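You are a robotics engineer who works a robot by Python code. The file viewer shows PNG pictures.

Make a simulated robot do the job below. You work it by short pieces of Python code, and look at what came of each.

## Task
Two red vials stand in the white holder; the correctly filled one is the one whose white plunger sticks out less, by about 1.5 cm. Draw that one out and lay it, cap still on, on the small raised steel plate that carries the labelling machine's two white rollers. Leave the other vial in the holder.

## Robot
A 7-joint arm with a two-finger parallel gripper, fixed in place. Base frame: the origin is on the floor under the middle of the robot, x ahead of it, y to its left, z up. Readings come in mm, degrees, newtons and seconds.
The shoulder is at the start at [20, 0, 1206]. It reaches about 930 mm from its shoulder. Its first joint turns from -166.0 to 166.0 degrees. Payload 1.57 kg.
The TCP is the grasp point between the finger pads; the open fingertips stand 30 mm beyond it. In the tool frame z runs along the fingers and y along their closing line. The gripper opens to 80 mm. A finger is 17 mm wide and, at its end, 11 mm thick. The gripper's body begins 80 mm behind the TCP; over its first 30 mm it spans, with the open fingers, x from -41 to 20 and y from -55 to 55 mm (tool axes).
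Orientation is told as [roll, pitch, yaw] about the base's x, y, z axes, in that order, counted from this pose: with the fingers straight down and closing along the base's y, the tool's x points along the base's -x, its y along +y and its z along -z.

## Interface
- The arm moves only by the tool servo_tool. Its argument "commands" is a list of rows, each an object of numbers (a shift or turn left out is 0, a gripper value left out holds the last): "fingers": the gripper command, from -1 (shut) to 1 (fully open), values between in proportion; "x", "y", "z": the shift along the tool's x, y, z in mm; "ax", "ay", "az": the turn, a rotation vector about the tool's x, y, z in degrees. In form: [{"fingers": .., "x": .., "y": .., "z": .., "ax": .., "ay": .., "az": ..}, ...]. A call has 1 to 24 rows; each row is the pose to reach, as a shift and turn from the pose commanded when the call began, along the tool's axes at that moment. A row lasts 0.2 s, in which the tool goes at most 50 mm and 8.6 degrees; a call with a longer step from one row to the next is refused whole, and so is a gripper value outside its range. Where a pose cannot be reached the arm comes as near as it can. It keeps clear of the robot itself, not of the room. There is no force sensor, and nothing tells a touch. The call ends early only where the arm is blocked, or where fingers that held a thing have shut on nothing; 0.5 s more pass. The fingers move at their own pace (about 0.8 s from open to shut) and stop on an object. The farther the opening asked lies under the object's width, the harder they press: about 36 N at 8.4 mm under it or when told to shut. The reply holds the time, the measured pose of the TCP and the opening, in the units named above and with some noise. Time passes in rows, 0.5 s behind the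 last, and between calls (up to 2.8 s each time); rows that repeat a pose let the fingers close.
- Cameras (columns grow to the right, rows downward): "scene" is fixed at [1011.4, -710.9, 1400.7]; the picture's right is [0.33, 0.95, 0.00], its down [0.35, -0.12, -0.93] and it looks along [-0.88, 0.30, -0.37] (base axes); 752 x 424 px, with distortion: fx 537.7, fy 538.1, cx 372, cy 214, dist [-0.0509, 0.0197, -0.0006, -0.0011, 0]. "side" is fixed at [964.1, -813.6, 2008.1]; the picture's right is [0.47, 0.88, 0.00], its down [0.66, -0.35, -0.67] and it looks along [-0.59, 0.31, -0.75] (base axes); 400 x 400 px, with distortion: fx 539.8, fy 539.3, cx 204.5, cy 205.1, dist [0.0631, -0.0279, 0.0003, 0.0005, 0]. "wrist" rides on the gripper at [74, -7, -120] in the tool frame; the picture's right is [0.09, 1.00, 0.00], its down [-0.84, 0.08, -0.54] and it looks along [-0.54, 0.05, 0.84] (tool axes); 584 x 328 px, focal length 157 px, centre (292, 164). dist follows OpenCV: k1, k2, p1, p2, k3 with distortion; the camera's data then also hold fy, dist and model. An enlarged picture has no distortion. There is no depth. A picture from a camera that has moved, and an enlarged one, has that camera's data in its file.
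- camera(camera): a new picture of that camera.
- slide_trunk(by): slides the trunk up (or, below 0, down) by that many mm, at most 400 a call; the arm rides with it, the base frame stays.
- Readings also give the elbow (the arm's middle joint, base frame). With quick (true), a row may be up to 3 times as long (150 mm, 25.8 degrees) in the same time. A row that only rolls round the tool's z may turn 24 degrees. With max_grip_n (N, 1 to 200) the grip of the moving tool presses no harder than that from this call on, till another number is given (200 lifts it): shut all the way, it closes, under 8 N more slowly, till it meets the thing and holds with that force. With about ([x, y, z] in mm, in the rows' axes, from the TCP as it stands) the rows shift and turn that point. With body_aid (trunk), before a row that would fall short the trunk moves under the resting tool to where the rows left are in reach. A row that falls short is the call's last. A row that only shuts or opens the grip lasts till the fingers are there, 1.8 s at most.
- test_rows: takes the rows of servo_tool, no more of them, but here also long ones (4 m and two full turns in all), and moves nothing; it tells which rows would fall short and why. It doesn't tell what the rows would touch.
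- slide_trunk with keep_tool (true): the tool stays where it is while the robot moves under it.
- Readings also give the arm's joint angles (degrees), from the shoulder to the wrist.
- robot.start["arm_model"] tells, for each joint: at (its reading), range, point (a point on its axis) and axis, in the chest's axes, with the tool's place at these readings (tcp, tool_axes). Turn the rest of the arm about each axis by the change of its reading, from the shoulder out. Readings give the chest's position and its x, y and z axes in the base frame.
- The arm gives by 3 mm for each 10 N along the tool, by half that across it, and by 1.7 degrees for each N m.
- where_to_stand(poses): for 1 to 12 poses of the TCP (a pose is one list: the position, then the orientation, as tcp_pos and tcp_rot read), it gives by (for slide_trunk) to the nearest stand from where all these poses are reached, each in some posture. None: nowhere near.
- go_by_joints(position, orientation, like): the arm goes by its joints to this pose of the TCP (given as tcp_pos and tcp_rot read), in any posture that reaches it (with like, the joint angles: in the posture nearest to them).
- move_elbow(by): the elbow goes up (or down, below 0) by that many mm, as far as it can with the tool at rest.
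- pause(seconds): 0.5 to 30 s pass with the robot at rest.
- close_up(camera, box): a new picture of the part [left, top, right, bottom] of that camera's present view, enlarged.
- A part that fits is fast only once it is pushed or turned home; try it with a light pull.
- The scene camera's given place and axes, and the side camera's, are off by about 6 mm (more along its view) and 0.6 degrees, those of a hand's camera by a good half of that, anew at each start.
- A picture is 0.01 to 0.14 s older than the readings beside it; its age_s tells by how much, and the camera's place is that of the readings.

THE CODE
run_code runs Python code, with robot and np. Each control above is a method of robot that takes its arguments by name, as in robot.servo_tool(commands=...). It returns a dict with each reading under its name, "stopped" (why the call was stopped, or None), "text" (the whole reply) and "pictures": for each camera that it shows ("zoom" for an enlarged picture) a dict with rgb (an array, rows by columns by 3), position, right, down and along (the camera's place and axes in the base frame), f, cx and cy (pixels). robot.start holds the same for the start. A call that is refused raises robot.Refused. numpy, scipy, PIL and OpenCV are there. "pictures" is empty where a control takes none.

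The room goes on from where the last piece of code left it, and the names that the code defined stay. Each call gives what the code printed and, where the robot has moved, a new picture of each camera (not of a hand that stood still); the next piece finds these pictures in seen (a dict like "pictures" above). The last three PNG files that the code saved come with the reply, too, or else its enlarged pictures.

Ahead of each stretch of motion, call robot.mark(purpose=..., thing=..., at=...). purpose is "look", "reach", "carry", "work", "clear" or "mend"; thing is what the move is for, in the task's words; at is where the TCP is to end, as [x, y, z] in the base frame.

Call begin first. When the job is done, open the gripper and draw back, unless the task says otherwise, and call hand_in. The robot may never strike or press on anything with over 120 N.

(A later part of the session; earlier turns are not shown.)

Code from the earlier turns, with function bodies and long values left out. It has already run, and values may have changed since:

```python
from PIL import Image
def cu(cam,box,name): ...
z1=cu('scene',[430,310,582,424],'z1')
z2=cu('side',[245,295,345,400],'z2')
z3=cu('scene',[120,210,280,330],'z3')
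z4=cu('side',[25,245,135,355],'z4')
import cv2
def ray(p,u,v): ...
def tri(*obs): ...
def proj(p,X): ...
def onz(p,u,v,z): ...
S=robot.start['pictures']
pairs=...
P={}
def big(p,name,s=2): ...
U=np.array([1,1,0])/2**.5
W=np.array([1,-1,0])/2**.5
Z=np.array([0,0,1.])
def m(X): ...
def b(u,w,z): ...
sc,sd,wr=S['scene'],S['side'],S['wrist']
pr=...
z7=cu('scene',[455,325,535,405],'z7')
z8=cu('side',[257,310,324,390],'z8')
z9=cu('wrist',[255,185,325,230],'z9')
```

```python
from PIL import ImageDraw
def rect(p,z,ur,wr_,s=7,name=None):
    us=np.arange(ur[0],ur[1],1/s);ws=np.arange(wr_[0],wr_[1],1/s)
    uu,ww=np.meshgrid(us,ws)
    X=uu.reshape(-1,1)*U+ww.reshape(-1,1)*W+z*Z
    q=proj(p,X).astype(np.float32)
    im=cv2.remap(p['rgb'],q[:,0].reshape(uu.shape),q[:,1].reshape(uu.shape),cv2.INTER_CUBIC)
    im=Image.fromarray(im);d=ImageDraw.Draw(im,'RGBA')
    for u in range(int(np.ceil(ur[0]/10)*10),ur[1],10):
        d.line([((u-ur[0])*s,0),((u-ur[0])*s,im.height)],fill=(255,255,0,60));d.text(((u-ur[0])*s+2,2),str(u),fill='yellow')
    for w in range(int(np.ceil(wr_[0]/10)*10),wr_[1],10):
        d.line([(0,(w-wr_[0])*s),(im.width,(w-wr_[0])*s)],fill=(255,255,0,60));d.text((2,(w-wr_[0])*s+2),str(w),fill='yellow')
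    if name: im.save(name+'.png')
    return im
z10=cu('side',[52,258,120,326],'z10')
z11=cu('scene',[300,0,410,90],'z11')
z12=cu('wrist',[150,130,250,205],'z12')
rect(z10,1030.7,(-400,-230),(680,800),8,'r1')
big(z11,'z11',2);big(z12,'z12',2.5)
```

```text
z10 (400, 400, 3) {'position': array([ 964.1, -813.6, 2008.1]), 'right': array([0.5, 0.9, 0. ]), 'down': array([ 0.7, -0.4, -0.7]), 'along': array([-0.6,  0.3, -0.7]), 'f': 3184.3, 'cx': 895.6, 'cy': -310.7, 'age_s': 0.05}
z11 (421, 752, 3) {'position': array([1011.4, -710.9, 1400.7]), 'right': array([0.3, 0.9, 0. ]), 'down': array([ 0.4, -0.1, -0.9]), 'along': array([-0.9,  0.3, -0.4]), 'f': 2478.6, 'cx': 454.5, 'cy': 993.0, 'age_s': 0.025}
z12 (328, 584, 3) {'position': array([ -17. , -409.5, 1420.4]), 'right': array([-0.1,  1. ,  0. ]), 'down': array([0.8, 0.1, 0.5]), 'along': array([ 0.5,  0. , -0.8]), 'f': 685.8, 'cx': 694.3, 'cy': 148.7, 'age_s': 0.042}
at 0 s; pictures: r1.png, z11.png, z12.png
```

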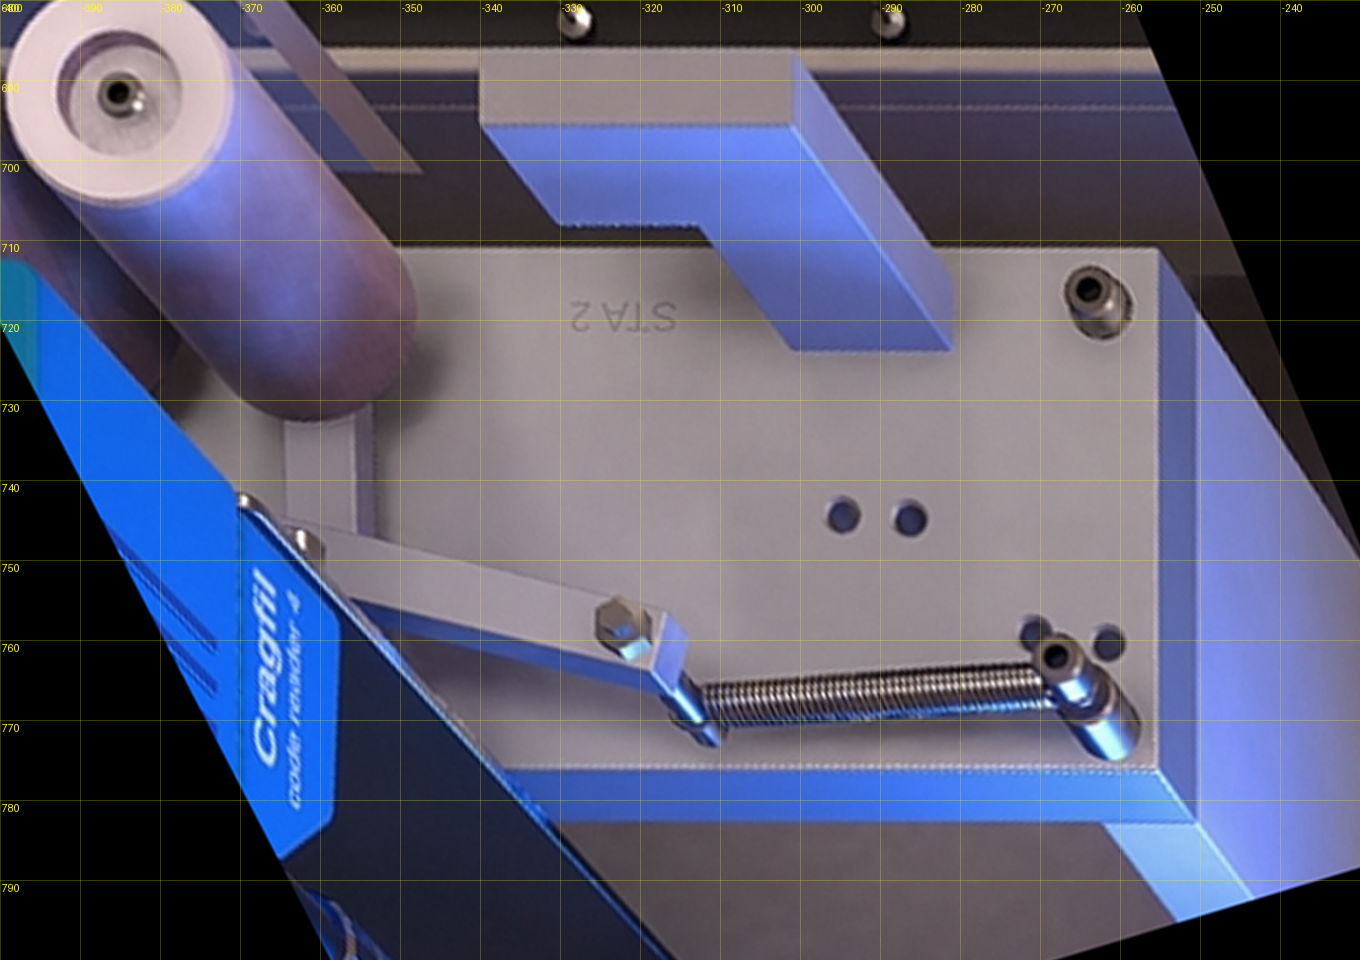

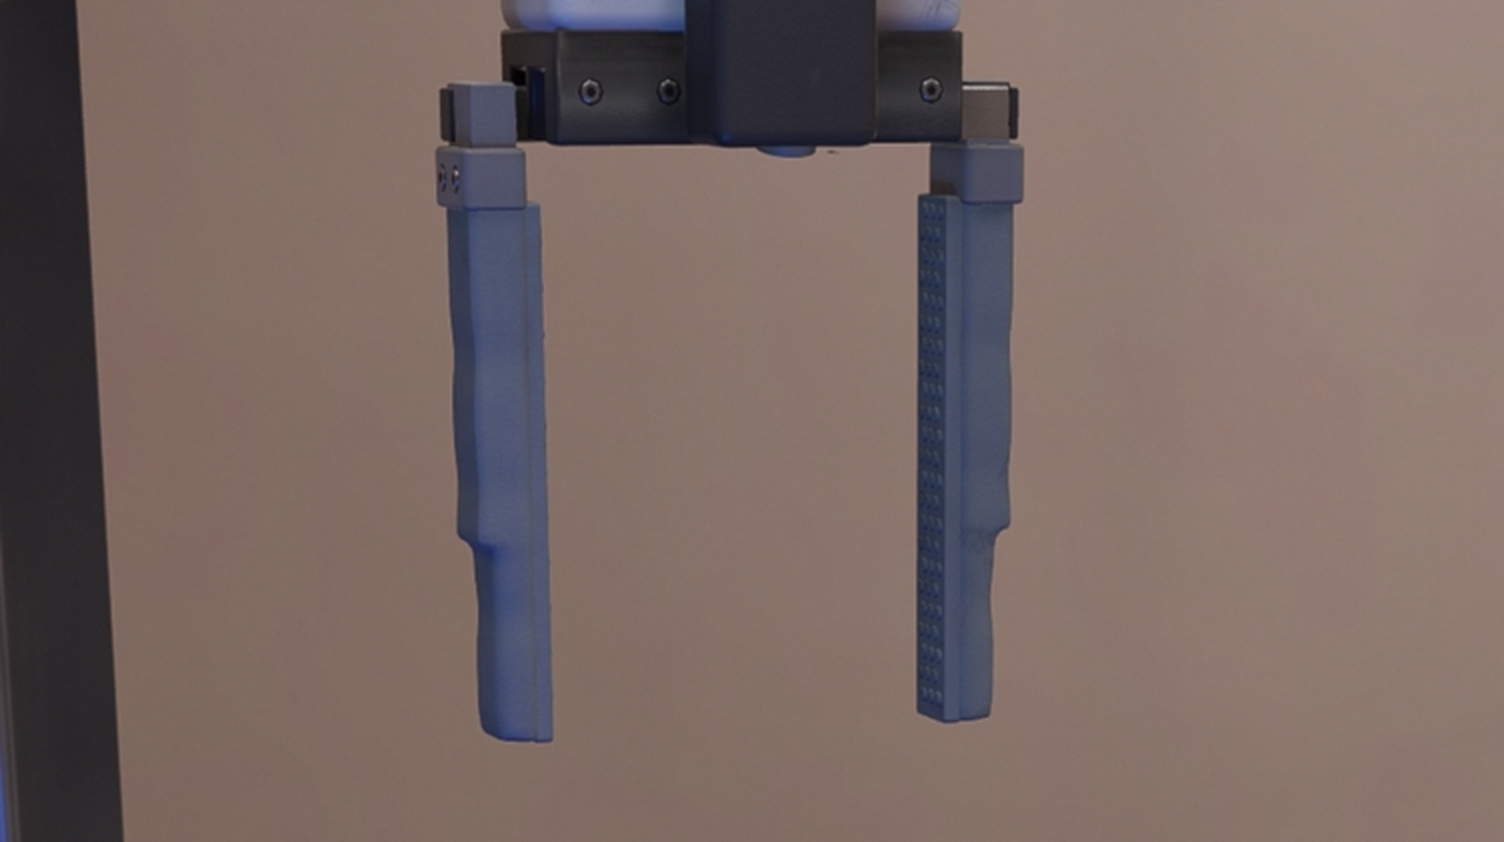

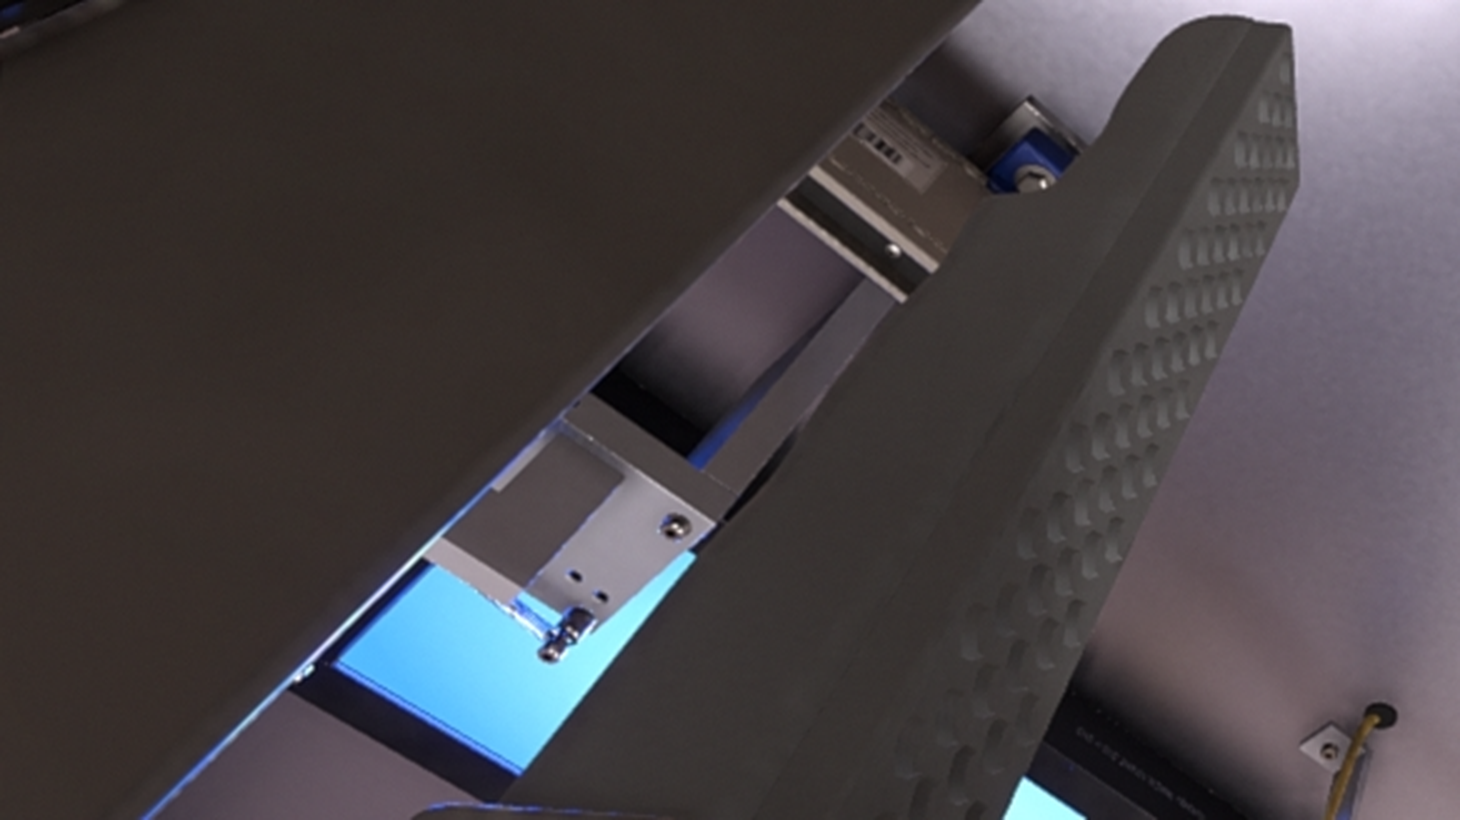

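```python
z13=cu('wrist',[232,120,352,187],'z13')
z14=cu('side',[130,35,205,110],'z14')
z15=cu('side',[0,60,140,200],'z15')
big(z13,'z13',2.5);big(z14,'z14',2.5);big(z15,'z15',2)
```

```text
z13 (328, 584, 3) {'position': array([ -17. , -409.5, 1420.4]), 'right': array([-0.1,  1. ,  0. ]), 'down': array([0.8, 0.1, 0.5]), 'along': array([ 0.5,  0. , -0.8]), 'f': 763.2, 'cx': 292.0, 'cy': 215.1, 'age_s': 0.042}
z14 (400, 400, 3) {'position': array([ 964.1, -813.6, 2008.1]), 'right': array([0.5, 0.9, 0. ]), 'down': array([ 0.7, -0.4, -0.7]), 'along': array([-0.6,  0.3, -0.7]), 'f': 2886.2, 'cx': 397.2, 'cy': 906.3, 'age_s': 0.05}
z15 (400, 400, 3) {'position': array([ 964.1, -813.6, 2008.1]), 'right': array([0.5, 0.9, 0. ]), 'down': array([ 0.7, -0.4, -0.7]), 'along': array([-0.6,  0.3, -0.7]), 'f': 1548.9, 'cx': 583.1, 'cy': 414.6, 'age_s': 0.05}
at 0 s; pictures: z13.png, z14.png, z15.png
```

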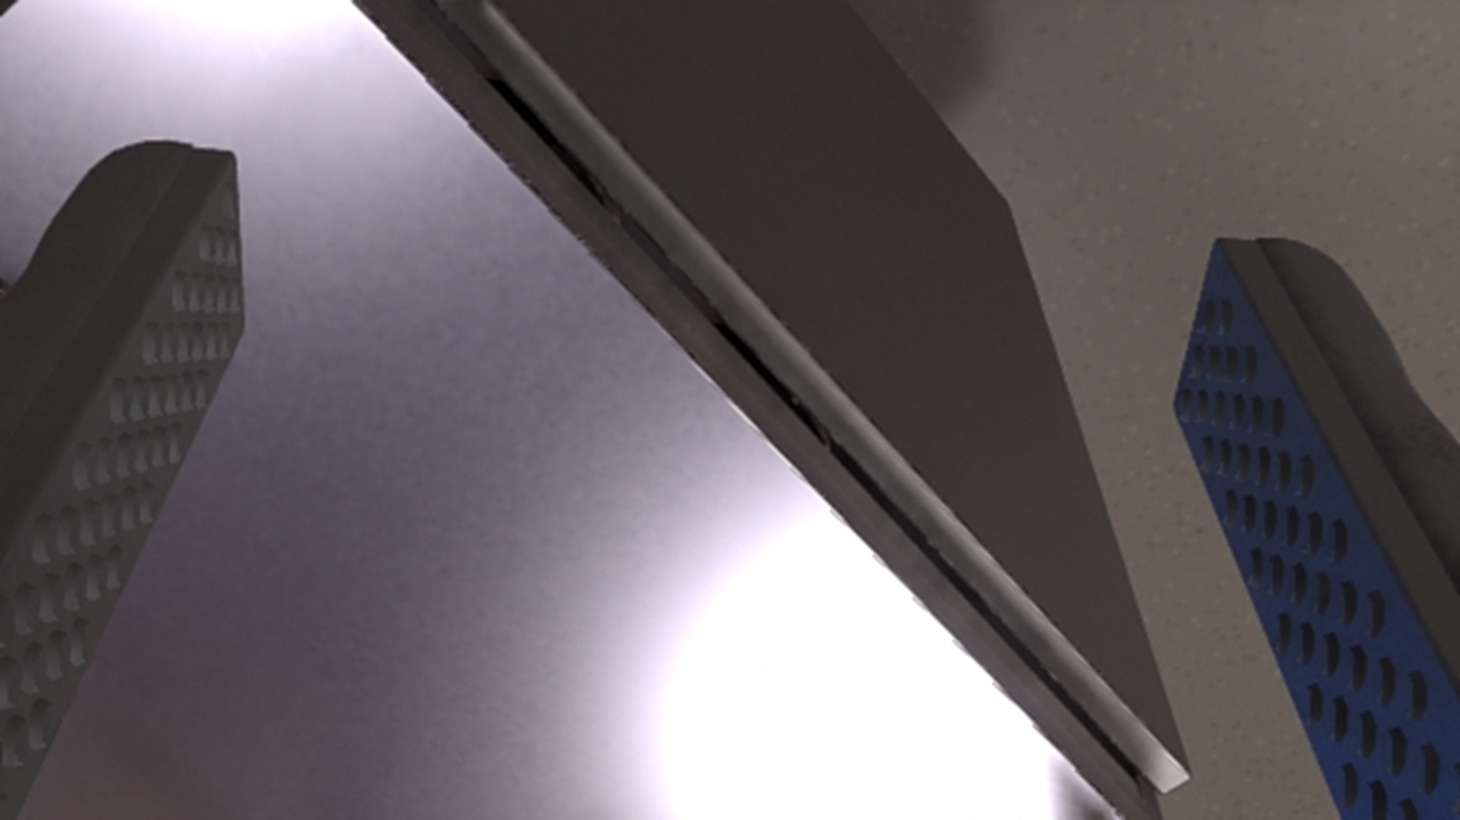

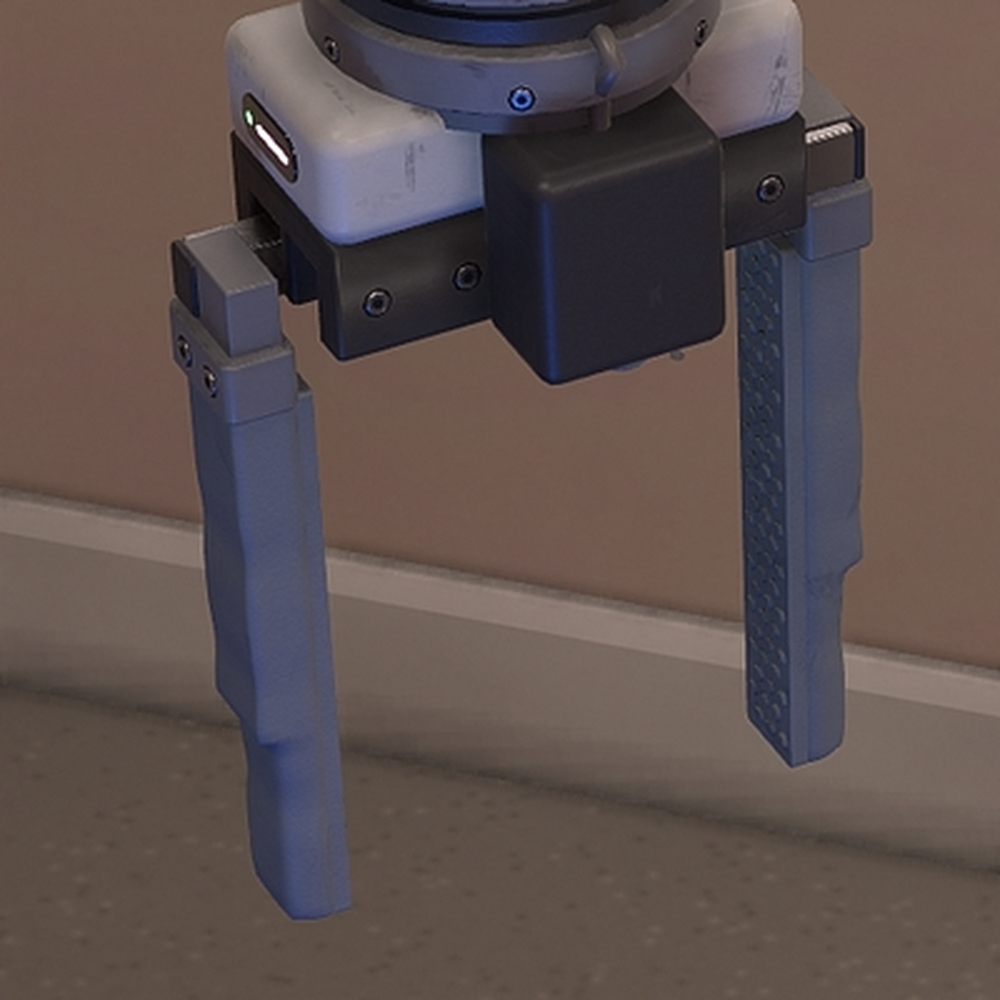

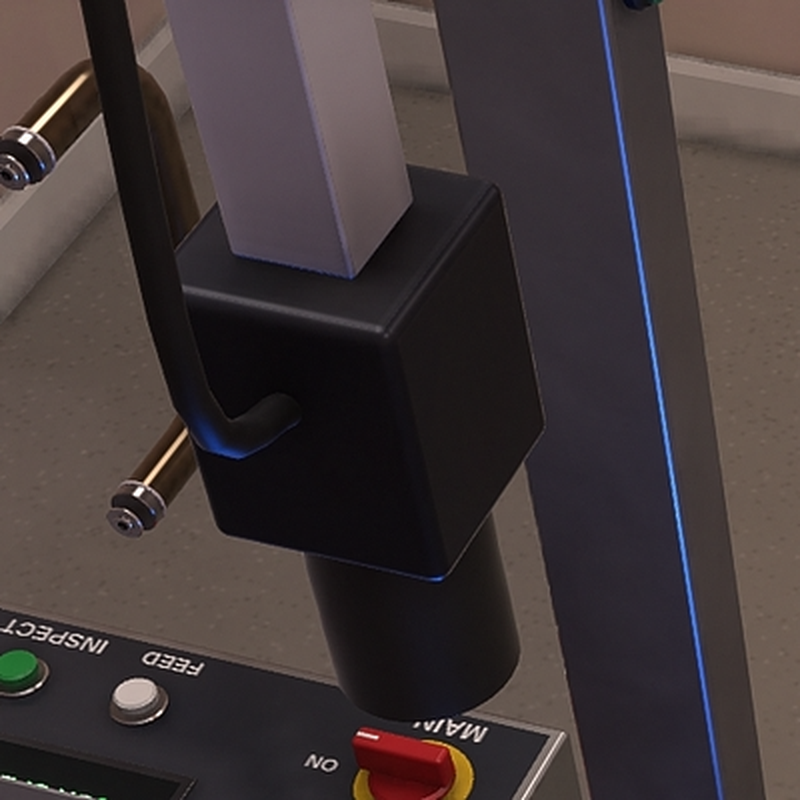

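```python
from scipy.spatial.transform import Rotation as Rot, Slerp
from scipy.optimize import least_squares
R0=np.diag([-1.,1,-1])
def Rof(rpy): return Rot.from_euler('xyz',rpy,degrees=True).as_matrix()@R0
def rpyof(R): return Rot.from_matrix(R@R0.T).as_euler('xyz',degrees=True)
def pose(r): return np.array(r['tcp_pos'],float),Rof(r['tcp_rot'])
def kind(p):
    if np.allclose(p['position'],sc['position'],atol=1): return 0
    if np.allclose(p['position'],sd['position'],atol=1): return 1
    return 2
CAL=np.zeros((3,6))
def corr(p,cal=None):
    cal=CAL if cal is None else cal
    c=cal[kind(p)]
    Rc=np.stack([p['right'],p['down'],p['along']],1)
    q=dict(p);q['position']=np.array(p['position'])+Rc@c[:3]
    Rn=Rc@Rot.from_rotvec(np.radians(c[3:])).as_matrix()
    q['right'],q['down'],q['along']=Rn.T
    return q
T0=pose(robot.start)
POSES={0:T0}
for p in (z9,z12,z13): p['k']=0
OBS={ # name: list of (pic,u,v)
'h1':[(z9,727.5/2,242/2),(z2,192.5,69),(z7,828/2,372/2)],
'h6':[(z9,812/2,316/2),(z8,763/2.5,95/2.5),(z7,1138/2,457/2)],
'h7':[(z9,710/2,373/2),(z8,728/2.5,286/2.5),(z7,1083/2,637/2)],
'h8':[(z9,613/2,427/2),(z8,690/2.5,487/2.5),(z1,429,348)],
'top3':[(z8,518/2.5,134/2.5),(z7,753/2,79/2)],
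'top5':[(z8,434/2.5,528/2.5),(z7,588/2,358/2)],
'holeC':list(pairs['holeC'])+[(z12,601/2.5,596/2.5)],
'screw':list(pairs['screw'])+[(z12,674/2.5,528/2.5)],
'post':list(pairs['post'])+[(z12,549/2.5,655/2.5)],
}
for k in ['plate_near','plate_right','holeA','nut','roller1','roller2','Ltop_a','Ltop_b','Ltop_c','Lbot_a','Lbot_b']: OBS[k]=list(pairs[k])
TOOLOBS=[(0,(8.5,-40,30),z13,235/2.5,152/2.5),(0,(-8.5,-40,30),z13,245/2.5,328/2.5),(0,(8.5,40,30),z13,1217/2.5,238/2.5),(0,(-8.5,40,30),z13,1174/2.5,405/2.5),
(0,(-8.5,40,30),z14,792/2.5,767/2.5),(0,(8.5,40,30),z14,746/2.5,714/2.5),(0,(-8.5,-40,30),z14,351/2.5,908/2.5),
(0,(-8.5,40,30),z11,947/2,722/2),(0,(8.5,40,30),z11,918/2,713/2),(0,(-8.5,-40,30),z11,552/2,741/2)]
def resid(q,X,u,v,s_mm=0.25,s_px=0.7):
    o,d=ray(q,u,v);e=X-o;D=e@d;e=e-D*d
    sig=np.hypot(s_mm,s_px*D/q['f'])
    return e/sig
DP={}
def bundle(verbose=True):
    global CAL,DP
    names=list(OBS);ks=list(POSES)
    X0=np.array([tri(*[(corr(p),u,v) for p,u,v in OBS[n]])[0] for n in names])
    def unpack(x): return x[:18].reshape(3,6),dict(zip(ks,x[18:18+6*len(ks)].reshape(-1,6))),x[18+6*len(ks):].reshape(-1,3)
    def cam(p,cal,dp):
        q=corr(p,cal)
        if kind(p)==2:
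            t,R=POSES[p['k']];d=dp[p['k']];dR=Rot.from_rotvec(np.radians(d[3:])).as_matrix()
            q['position']=t+d[:3]+dR@(q['position']-t)
            for a in('right','down','along'): q[a]=dR@q[a]
        return q
    def f(x,det=False):
        cal,dp,X=unpack(x);r=[];D=[];cache={}
        def C(p):
            if id(p) not in cache: cache[id(p)]=cam(p,cal,dp)
            return cache[id(p)]
        r.append((cal/np.array([[3.5,3.5,7,.4,.4,.4]]*2+[[2,2,3,.25,.25,.25]])).ravel())
        for k in ks: r.append(dp[k]/np.array([.4,.4,.4,.1,.1,.1]))
        for n,Xi in zip(names,X):
            for p,u,v in OBS[n]:
                e=resid(C(p),Xi,u,v);r.append(e);D.append((n,kind(p),np.linalg.norm(e)))
        for k,pt,p,u,v in TOOLOBS:
            t,R=POSES[k];d=dp[k];dR=Rot.from_rotvec(np.radians(d[3:])).as_matrix()
            e=resid(C(p),t+d[:3]+dR@R@np.array(pt),u,v,0.4);r.append(e);D.append((str((k,pt)),kind(p),np.linalg.norm(e)))
        return D if det else np.concatenate(r)
    s=least_squares(f,np.concatenate([CAL.ravel(),np.zeros(6*len(ks)),X0.ravel()]),loss='soft_l1',f_scale=2)
    CAL,DP,X=unpack(s.x)
    cov=np.linalg.inv(s.jac.T@s.jac);sg=np.sqrt(np.diag(cov))[18+6*len(ks):].reshape(-1,3)
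    for n,Xi,g in zip(names,X,sg):
        P[n]=Xi
        if verbose: print(n,Xi,m(Xi),g)
    with np.printoptions(precision=2): print(CAL,DP)
    print([(a,b_,round(c,1)) for a,b_,c in f(s.x,True) if c>1.5])
bundle()
```

```text
h1 [ 489.9 -325.6  934.4] [116.1 576.7 934.4] [2.2 1.6 1.7]
h6 [ 519.  -296.4  934.3] [157.4 576.6 934.3] [2.3 1.7 1.8]
h7 [ 547.  -324.4  934.4] [157.4 616.2 934.4] [2.4 1.7 1.8]
h8 [ 575.1 -352.2  933.9] [157.6 655.7 933.9] [2.5 1.8 1.8]
top3 [ 545.6 -381.3 1030.1] [ 116.1  655.4 1030.1] [2.4 1.7 1.9]
top5 [ 601.5 -437.3 1044.4] [ 116.1  734.5 1044.4] [2.6 1.8 2. ]
holeC [ 344.9 -706.5 1031. ] [-255.7  743.4 1031. ] [1.9 1.7 1.6]
screw [ 314.7 -677.2 1034.7] [-256.3  701.4 1034.7] [1.7 1.6 1.5]
post [ 352.7 -713.6 1048.5] [-255.3  754.  1048.5] [1.9 1.7 1.6]
plate_near [ 360.5 -712.7 1031.1] [-249.1  758.8 1031.1] [2.1 1.8 1.8]
plate_right [ 314.1 -667.2 1030.5] [-249.7  693.8 1030.5] [1.9 1.6 1.6]
holeA [ 309.4 -718.2 1030.4] [-289.1  726.7 1030.4] [2.  1.7 1.7]
nut [ 318.5 -748.6 1058.3] [-304.1  754.6 1058.3] [2.  1.8 1.7]
roller1 [ 252.7 -747.4 1087.6] [-349.8  707.2 1087.6] [1.9 1.7 1.6]
roller2 [ 232.6 -768.  1087.7] [-378.6  707.5 1087.7] [1.9 1.8 1.6]
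Ltop_a [ 280.2 -719.6 1079.9] [-310.7  707.  1079.9] [1.9 1.6 1.6]
Ltop_b [ 305.4 -693.7 1079.3] [-274.6  706.4 1079.3] [1.9 1.6 1.6]
Ltop_c [ 299.7 -687.8 1079.8] [-274.4  698.3 1079.8] [1.9 1.6 1.5]
Lbot_a [ 291.3 -708.  1031.5] [-294.6  706.6 1031.5] [1.9 1.7 1.7]
Lbot_b [ 305.2 -694.2 1031.2] [-275.   706.7 1031.2] [1.9 1.7 1.7]
[[ 2.75 -3.63 -1.15  0.04  0.62  0.18]
 [ 2.09 -1.   18.31  0.4   0.33  0.04]
 [ 1.05  3.82  5.97 -0.03  0.16  0.  ]] {0: array([ 0.02, -0.07, -0.02,  0.02,  0.02, -0.02])}
[('(0, (-8.5, -40, 30))', 2, np.float64(1.6)), ('(0, (-8.5, -40, 30))', 0, np.float64(2.1))]
at 0 s; pictures: none, as the robot has not moved
```

```python
CMD=[T0[0].copy(),T0[1].copy()]
def gap2f(g): return float(np.clip(g/40-1,-1,1))
def rows_for(poses,fing=None,base=None):
    t0,Rb=base or CMD;rows=[]
    for i,(t,R) in enumerate(poses):
        d=Rb.T@(t-t0);rv=np.degrees(Rot.from_matrix(Rb.T@R).as_rotvec())
        r=dict(zip(['x','y','z','ax','ay','az'],[round(float(v),3) for v in (*d,*rv)]))
        if fing is not None: r['fingers']=float(fing[i] if np.ndim(fing) else fing)
        rows.append(r)
    return rows
def steps(poses):
    pp=[tuple(CMD)]+list(poses)
    return np.array([[np.linalg.norm(b_[0]-a[0]),np.degrees(Rot.from_matrix(a[1].T@b_[1]).magnitude())] for a,b_ in zip(pp,pp[1:])]).T
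def go(poses,fing=None,**kw):
    r=robot.servo_tool(commands=rows_for(poses,fing),**kw)
    CMD[0],CMD[1]=poses[-1][0].copy(),poses[-1][1].copy()
    print(r['text']);print('stopped',r['stopped'],'cmd',CMD[0],rpyof(CMD[1]))
    return r
TH=50
Rg=Rof([0,-TH,-40]);print(Rg.round(2))
G=np.array([545.6,-381.3,978])
# pad corner 6.5 mm beyond the axis
s_,c_=np.sin(np.radians(TH)),np.cos(np.radians(TH))
gz=30-(6.5-8.5*c_)/s_;print('gz',gz)
tg=G-Rg[:,2]*gz
def Rplace(head,roll,tilt):
    capdir=-U*np.cos(np.radians(head))+W*np.sin(np.radians(head))
    capdir=capdir*np.cos(np.radians(tilt))+Z*np.sin(np.radians(tilt))
    up=Z-capdir*(Z@capdir);up/=np.linalg.norm(up)
    side=np.cross(capdir,up); side*=-np.sign(side@W)
    n=up*np.cos(np.radians(roll))+side*np.sin(np.radians(roll))
    tz=capdir*c_-n*s_;tx=capdir*s_+n*c_
    return np.stack([tx,np.cross(tz,tx),tz],1)
for head,roll in [(0,6),(0,8),(0,10),(2,8),(2,10),(2,12)]:
    Rp=Rplace(head,roll,2);tp=b(-270,728,1040)-Rp[:,2]*gz
    wrist=tp-225*Rp[:,2]
    print(head,roll,tp,rpyof(Rp),m(wrist),np.linalg.norm(wrist-[20,0,1205]))
    r=robot.test_rows(commands=rows_for([(tg-50*Rg[:,2],Rg),(tg,Rg),(tg+60*Z,Rg),(tp+70*Z+30*U,Rp),(tp,Rp)]))
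    print(r['text'])
```

```text
[[-0.5  0.6  0.6]
 [ 0.4  0.8 -0.5]
 [-0.8  0.  -0.6]]
gz 28.64719948434707
0 6 [ 335.8 -690.5 1061.2] [-8.  41.7 39.8] [-100.3  707.7 1227.4] 703.2862332172691
every row is in reach
0 8 [ 335.2 -690.  1061.1] [-10.7  41.5  38.1] [-100.3  701.  1226.6] 696.6273468051465
every row is in reach
0 10 [ 334.7 -689.5 1061. ] [-13.3  41.3  36.5] [-100.4  694.3 1225.5] 689.9976784101943
every row is in reach
2 8 [ 334.7 -689.6 1061.1] [-10.7  41.5  40.1] [-101.4  695.1 1226.6] 690.9810430586629
every row is in reach
2 10 [ 334.1 -689.1 1061. ] [-13.3  41.3  38.5] [-101.7  688.4 1225.5] 684.3993349844159
every row is in reach
2 12 [ 333.6 -688.6 1060.8] [-16.   40.9  36.8] [-101.9  681.7 1224.3] 677.8568068811438
every row is in reach
at 0 s; pictures: scene, wrist, side
```

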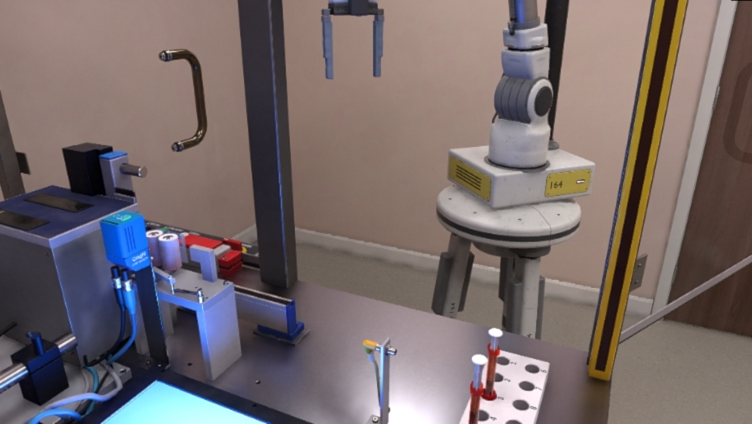

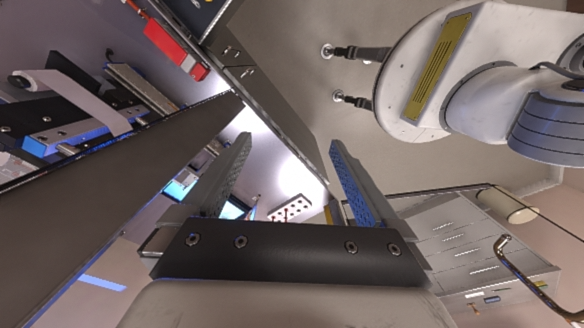

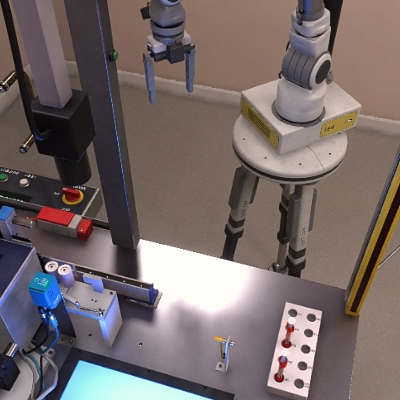

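```python
def prof(n,ramp=0.3):
    t=np.linspace(0,1,1001);v=np.minimum(1,np.minimum(t,1-t)/ramp);v=np.sin(v*np.pi/2)**1.5
    s=np.cumsum(v);s=(s-s[0])/(s[-1]-s[0]);return np.interp(np.arange(1,n+1)/n,t,s)
def bez(pts,s):
    tt=np.linspace(0,1,400)[:,None];q=[np.array(p,float)[None]+0*tt for p in pts]
    while len(q)>1: q=[a*(1-tt)+b_*tt for a,b_ in zip(q,q[1:])]
    c=q[0];L=np.r_[0,np.cumsum(np.linalg.norm(np.diff(c,axis=0),axis=1))];L/=L[-1]
    return np.stack([np.interp(s,L,c[:,i]) for i in range(3)],1)
def slerp(Ra,Rb,s): return Slerp([0,1],Rot.from_matrix([Ra,Rb]))(np.clip(s,0,1)).as_matrix()
pre=tg-55*Rg[:,2]
s=prof(17)
ps=bez([CMD[0],pre-110*Rg[:,2],pre],s);Rs=slerp(CMD[1],Rg,s/0.97)
path=list(zip(ps,Rs));print(steps(path));print(m(ps))
fg=[gap2f(80+(36-80)*min(1,x/0.8)) for x in s]
t=robot.test_rows(commands=rows_for(path,fg));print(t['text'])
if 'every row' in t['text']:
    robot.mark(purpose='reach',thing='the correctly filled red vial',at=[float(v) for v in tg])
    r1=go(path,fg)
```

```text
[[ 2.9 12.8 24.6 34.8 41.  42.3 42.3 42.3 42.3 42.3 42.3 42.3 40.9 34.7 24.3 12.5  2.8]
 [ 0.4  1.6  3.   4.3  5.1  5.2  5.2  5.2  5.2  5.2  5.2  5.2  5.1  4.3  3.   0.   0. ]]
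[[-240.8  326.1 1300.5]
 [-230.8  331.4 1294.7]
 [-211.5  341.7 1283.5]
 [-184.3  356.5 1267.4]
 [-152.6  374.2 1248.4]
 [-120.3  392.7 1228.6]
 [ -88.4  411.7 1208.4]
 [ -56.9  431.2 1187.9]
 [ -26.2  451.3 1167. ]
 [   3.8  472.1 1145.7]
 [  32.6  493.8 1123.7]
 [  59.7  516.8 1100.8]
 [  83.4  540.8 1077.7]
 [ 100.1  563.  1056.9]
 [ 108.2  580.1 1041.6]
 [ 110.4  589.5 1033.6]
 [ 110.6  591.6 1031.8]]
every row is in reach
clock: 4.2
tcp_pos: [494.8, -341.4, 1031.2]
tcp_rot: [0.3, -49.9, -40.2]
finger_gap: 37.0
joint angles: [72.5, 49.2, 47.8, 118.8, 38.4, -39.7, -56.9]
elbow: [130.8, -266.2, 1421.4]
joints allow a turn about the tool's z of: [290.0, -300.0]
trunk travel left (down, up): [-386.0, 94.0]
chest position: [0.3, -0.6, 1204.2]
chest axes: [[1.0, 0.0, 0.0], [0.0, 1.0, 0.0], [0.0, 0.0, 1.0]]
stopped None cmd [ 496.5 -340.1 1031.8] [  0. -50. -40.]
at 4 s; pictures: scene, wrist, side
```

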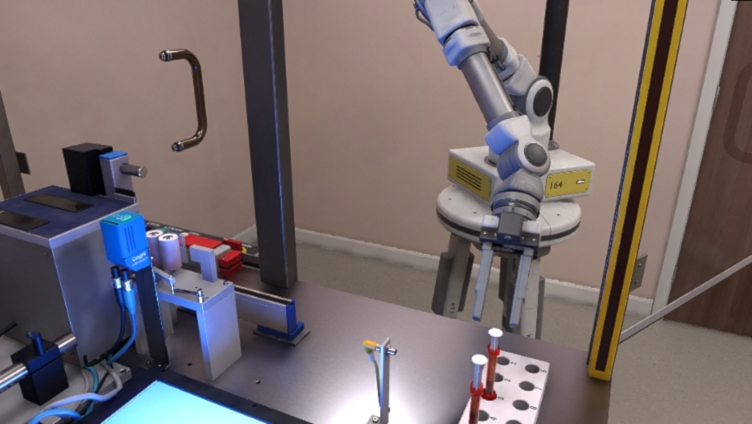

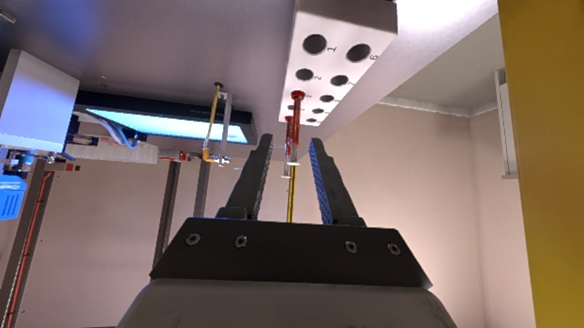

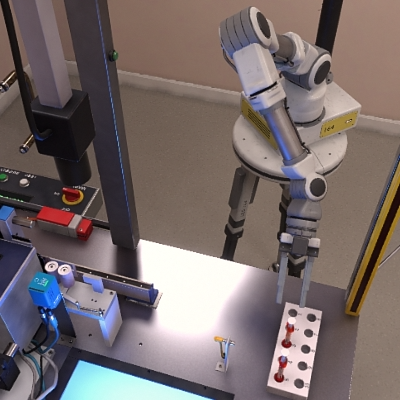

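```python
POSES[1]=pose(r1)
a1=cu('wrist',[215,82,375,172],'a1');a1['k']=1
a2=cu('scene',[440,295,560,366],'a2')
a3=cu('side',[258,275,328,345],'a3')
big(a1,'a1',2.5);big(a2,'a2',2);big(a3,'a3',2.5)
print(r1['pictures']['wrist']['position'] if r1['pictures'] else None, seen['wrist']['position'])
```

```text
a1 (328, 584, 3) {'position': array([ 382.3, -255.9, 1052.2]), 'right': array([ 0.6,  0.8, -0.1]), 'down': array([ 0.1, -0. ,  1. ]), 'along': array([ 0.8, -0.6, -0.1]), 'f': 571.5, 'cx': 281.1, 'cy': 298.8, 'age_s': 0.055}
a2 (421, 752, 3) {'position': array([1011.4, -710.9, 1400.7]), 'right': array([0.3, 0.9, 0. ]), 'down': array([ 0.4, -0.1, -0.9]), 'along': array([-0.9,  0.3, -0.4]), 'f': 3120.2, 'cx': -373.6, 'cy': -470.8, 'age_s': 0.038}
a3 (400, 400, 3) {'position': array([ 964.1, -813.6, 2008.1]), 'right': array([0.5, 0.9, 0. ]), 'down': array([ 0.7, -0.4, -0.7]), 'along': array([-0.6,  0.3, -0.7]), 'f': 3097.7, 'cx': -305.5, 'cy': -399.6, 'age_s': 0.029}
None [ 382.3 -255.9 1052.2]
at 4 s; pictures: a1.png, a2.png, a3.png
```

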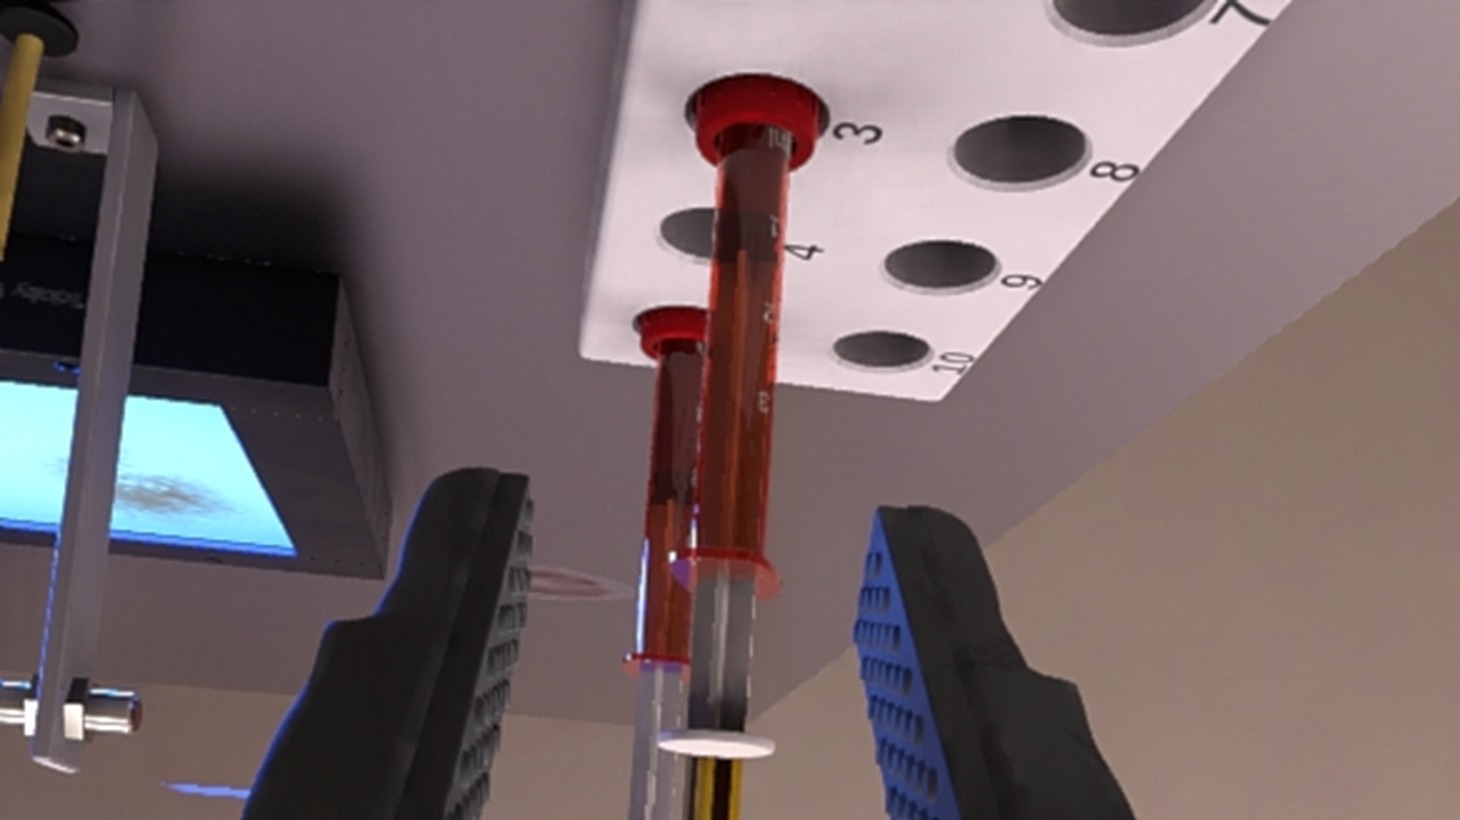

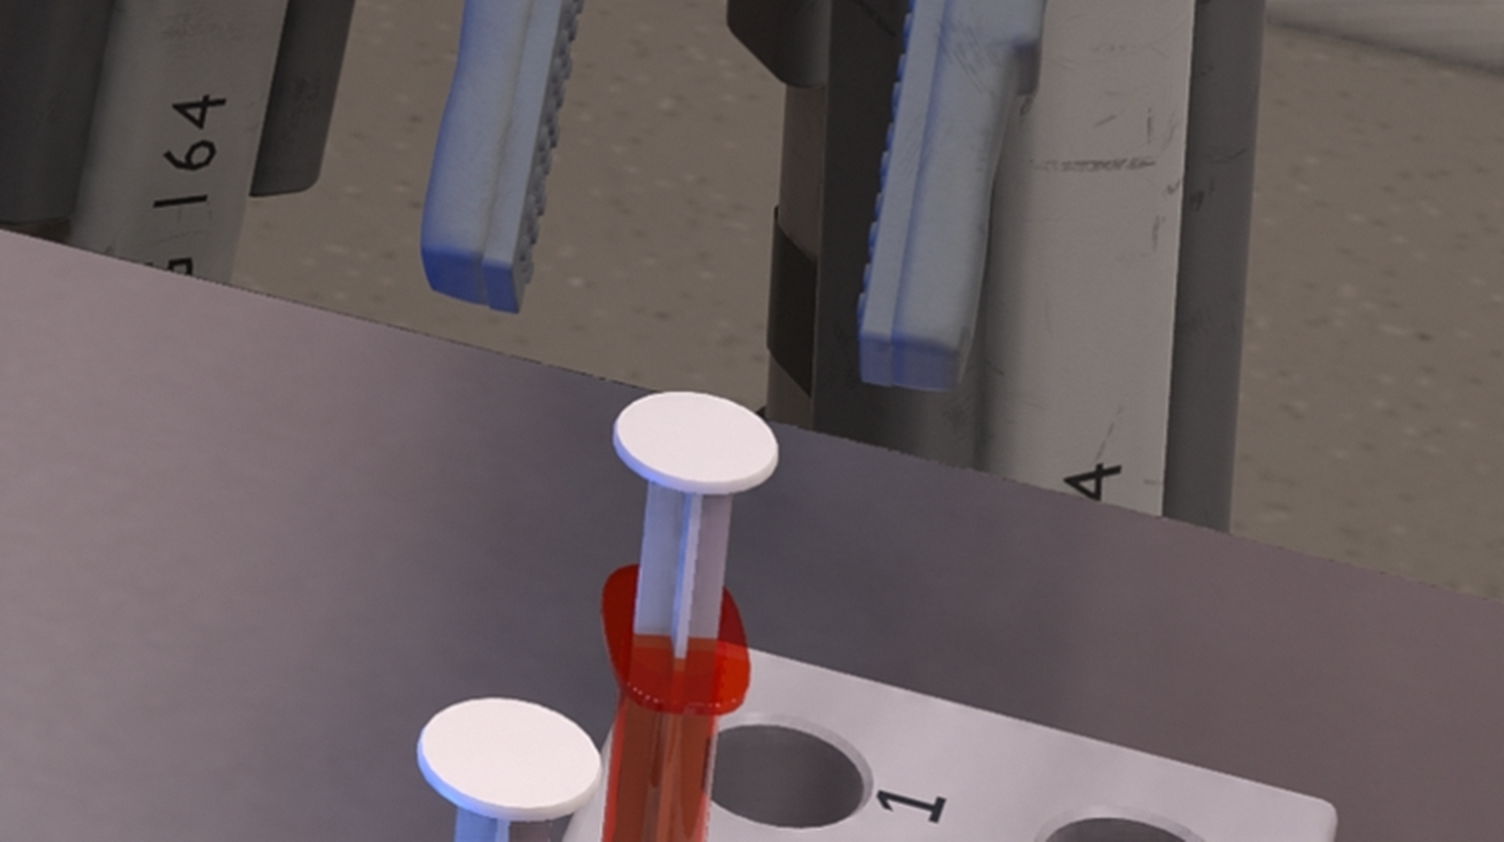

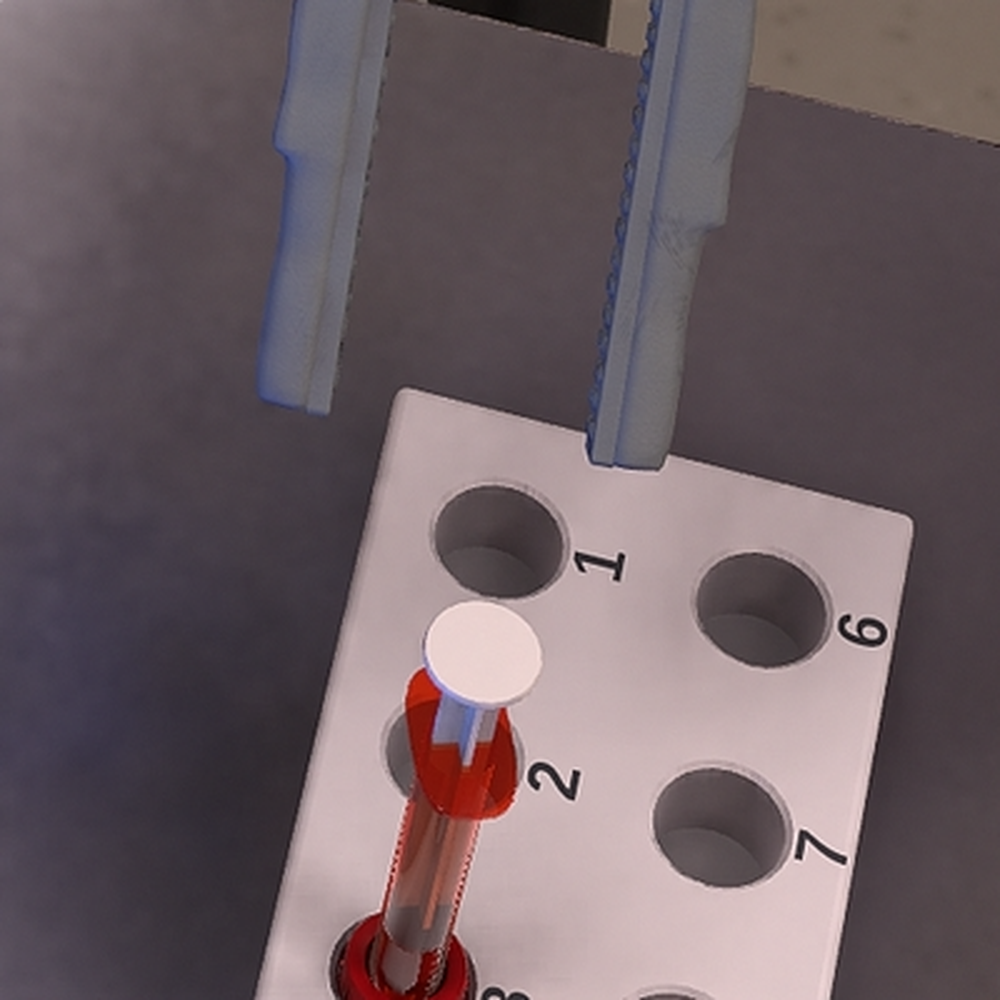

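```python
a4=cu('wrist',[245,25,410,118],'a4');a4['k']=1
a5=cu('wrist',[0,120,110,182],'a5');a5['k']=1
big(a4,'a4',2.5);big(a5,'a5',2.5)
print(robot.camera(camera='wrist')['text'])
```

```text
a4 (328, 584, 3) {'position': array([ 382.3, -255.9, 1052.2]), 'right': array([ 0.6,  0.8, -0.1]), 'down': array([ 0.1, -0. ,  1. ]), 'along': array([ 0.8, -0.6, -0.1]), 'f': 553.1, 'cx': 166.8, 'cy': 490.2, 'age_s': 0.055}
a5 (328, 584, 3) {'position': array([ 382.3, -255.9, 1052.2]), 'right': array([ 0.6,  0.8, -0.1]), 'down': array([ 0.1, -0. ,  1. ]), 'along': array([ 0.8, -0.6, -0.1]), 'f': 829.6, 'cx': 1544.8, 'cy': 232.8, 'age_s': 0.055}
taken
at 4 s; pictures: a4.png, a5.png
```

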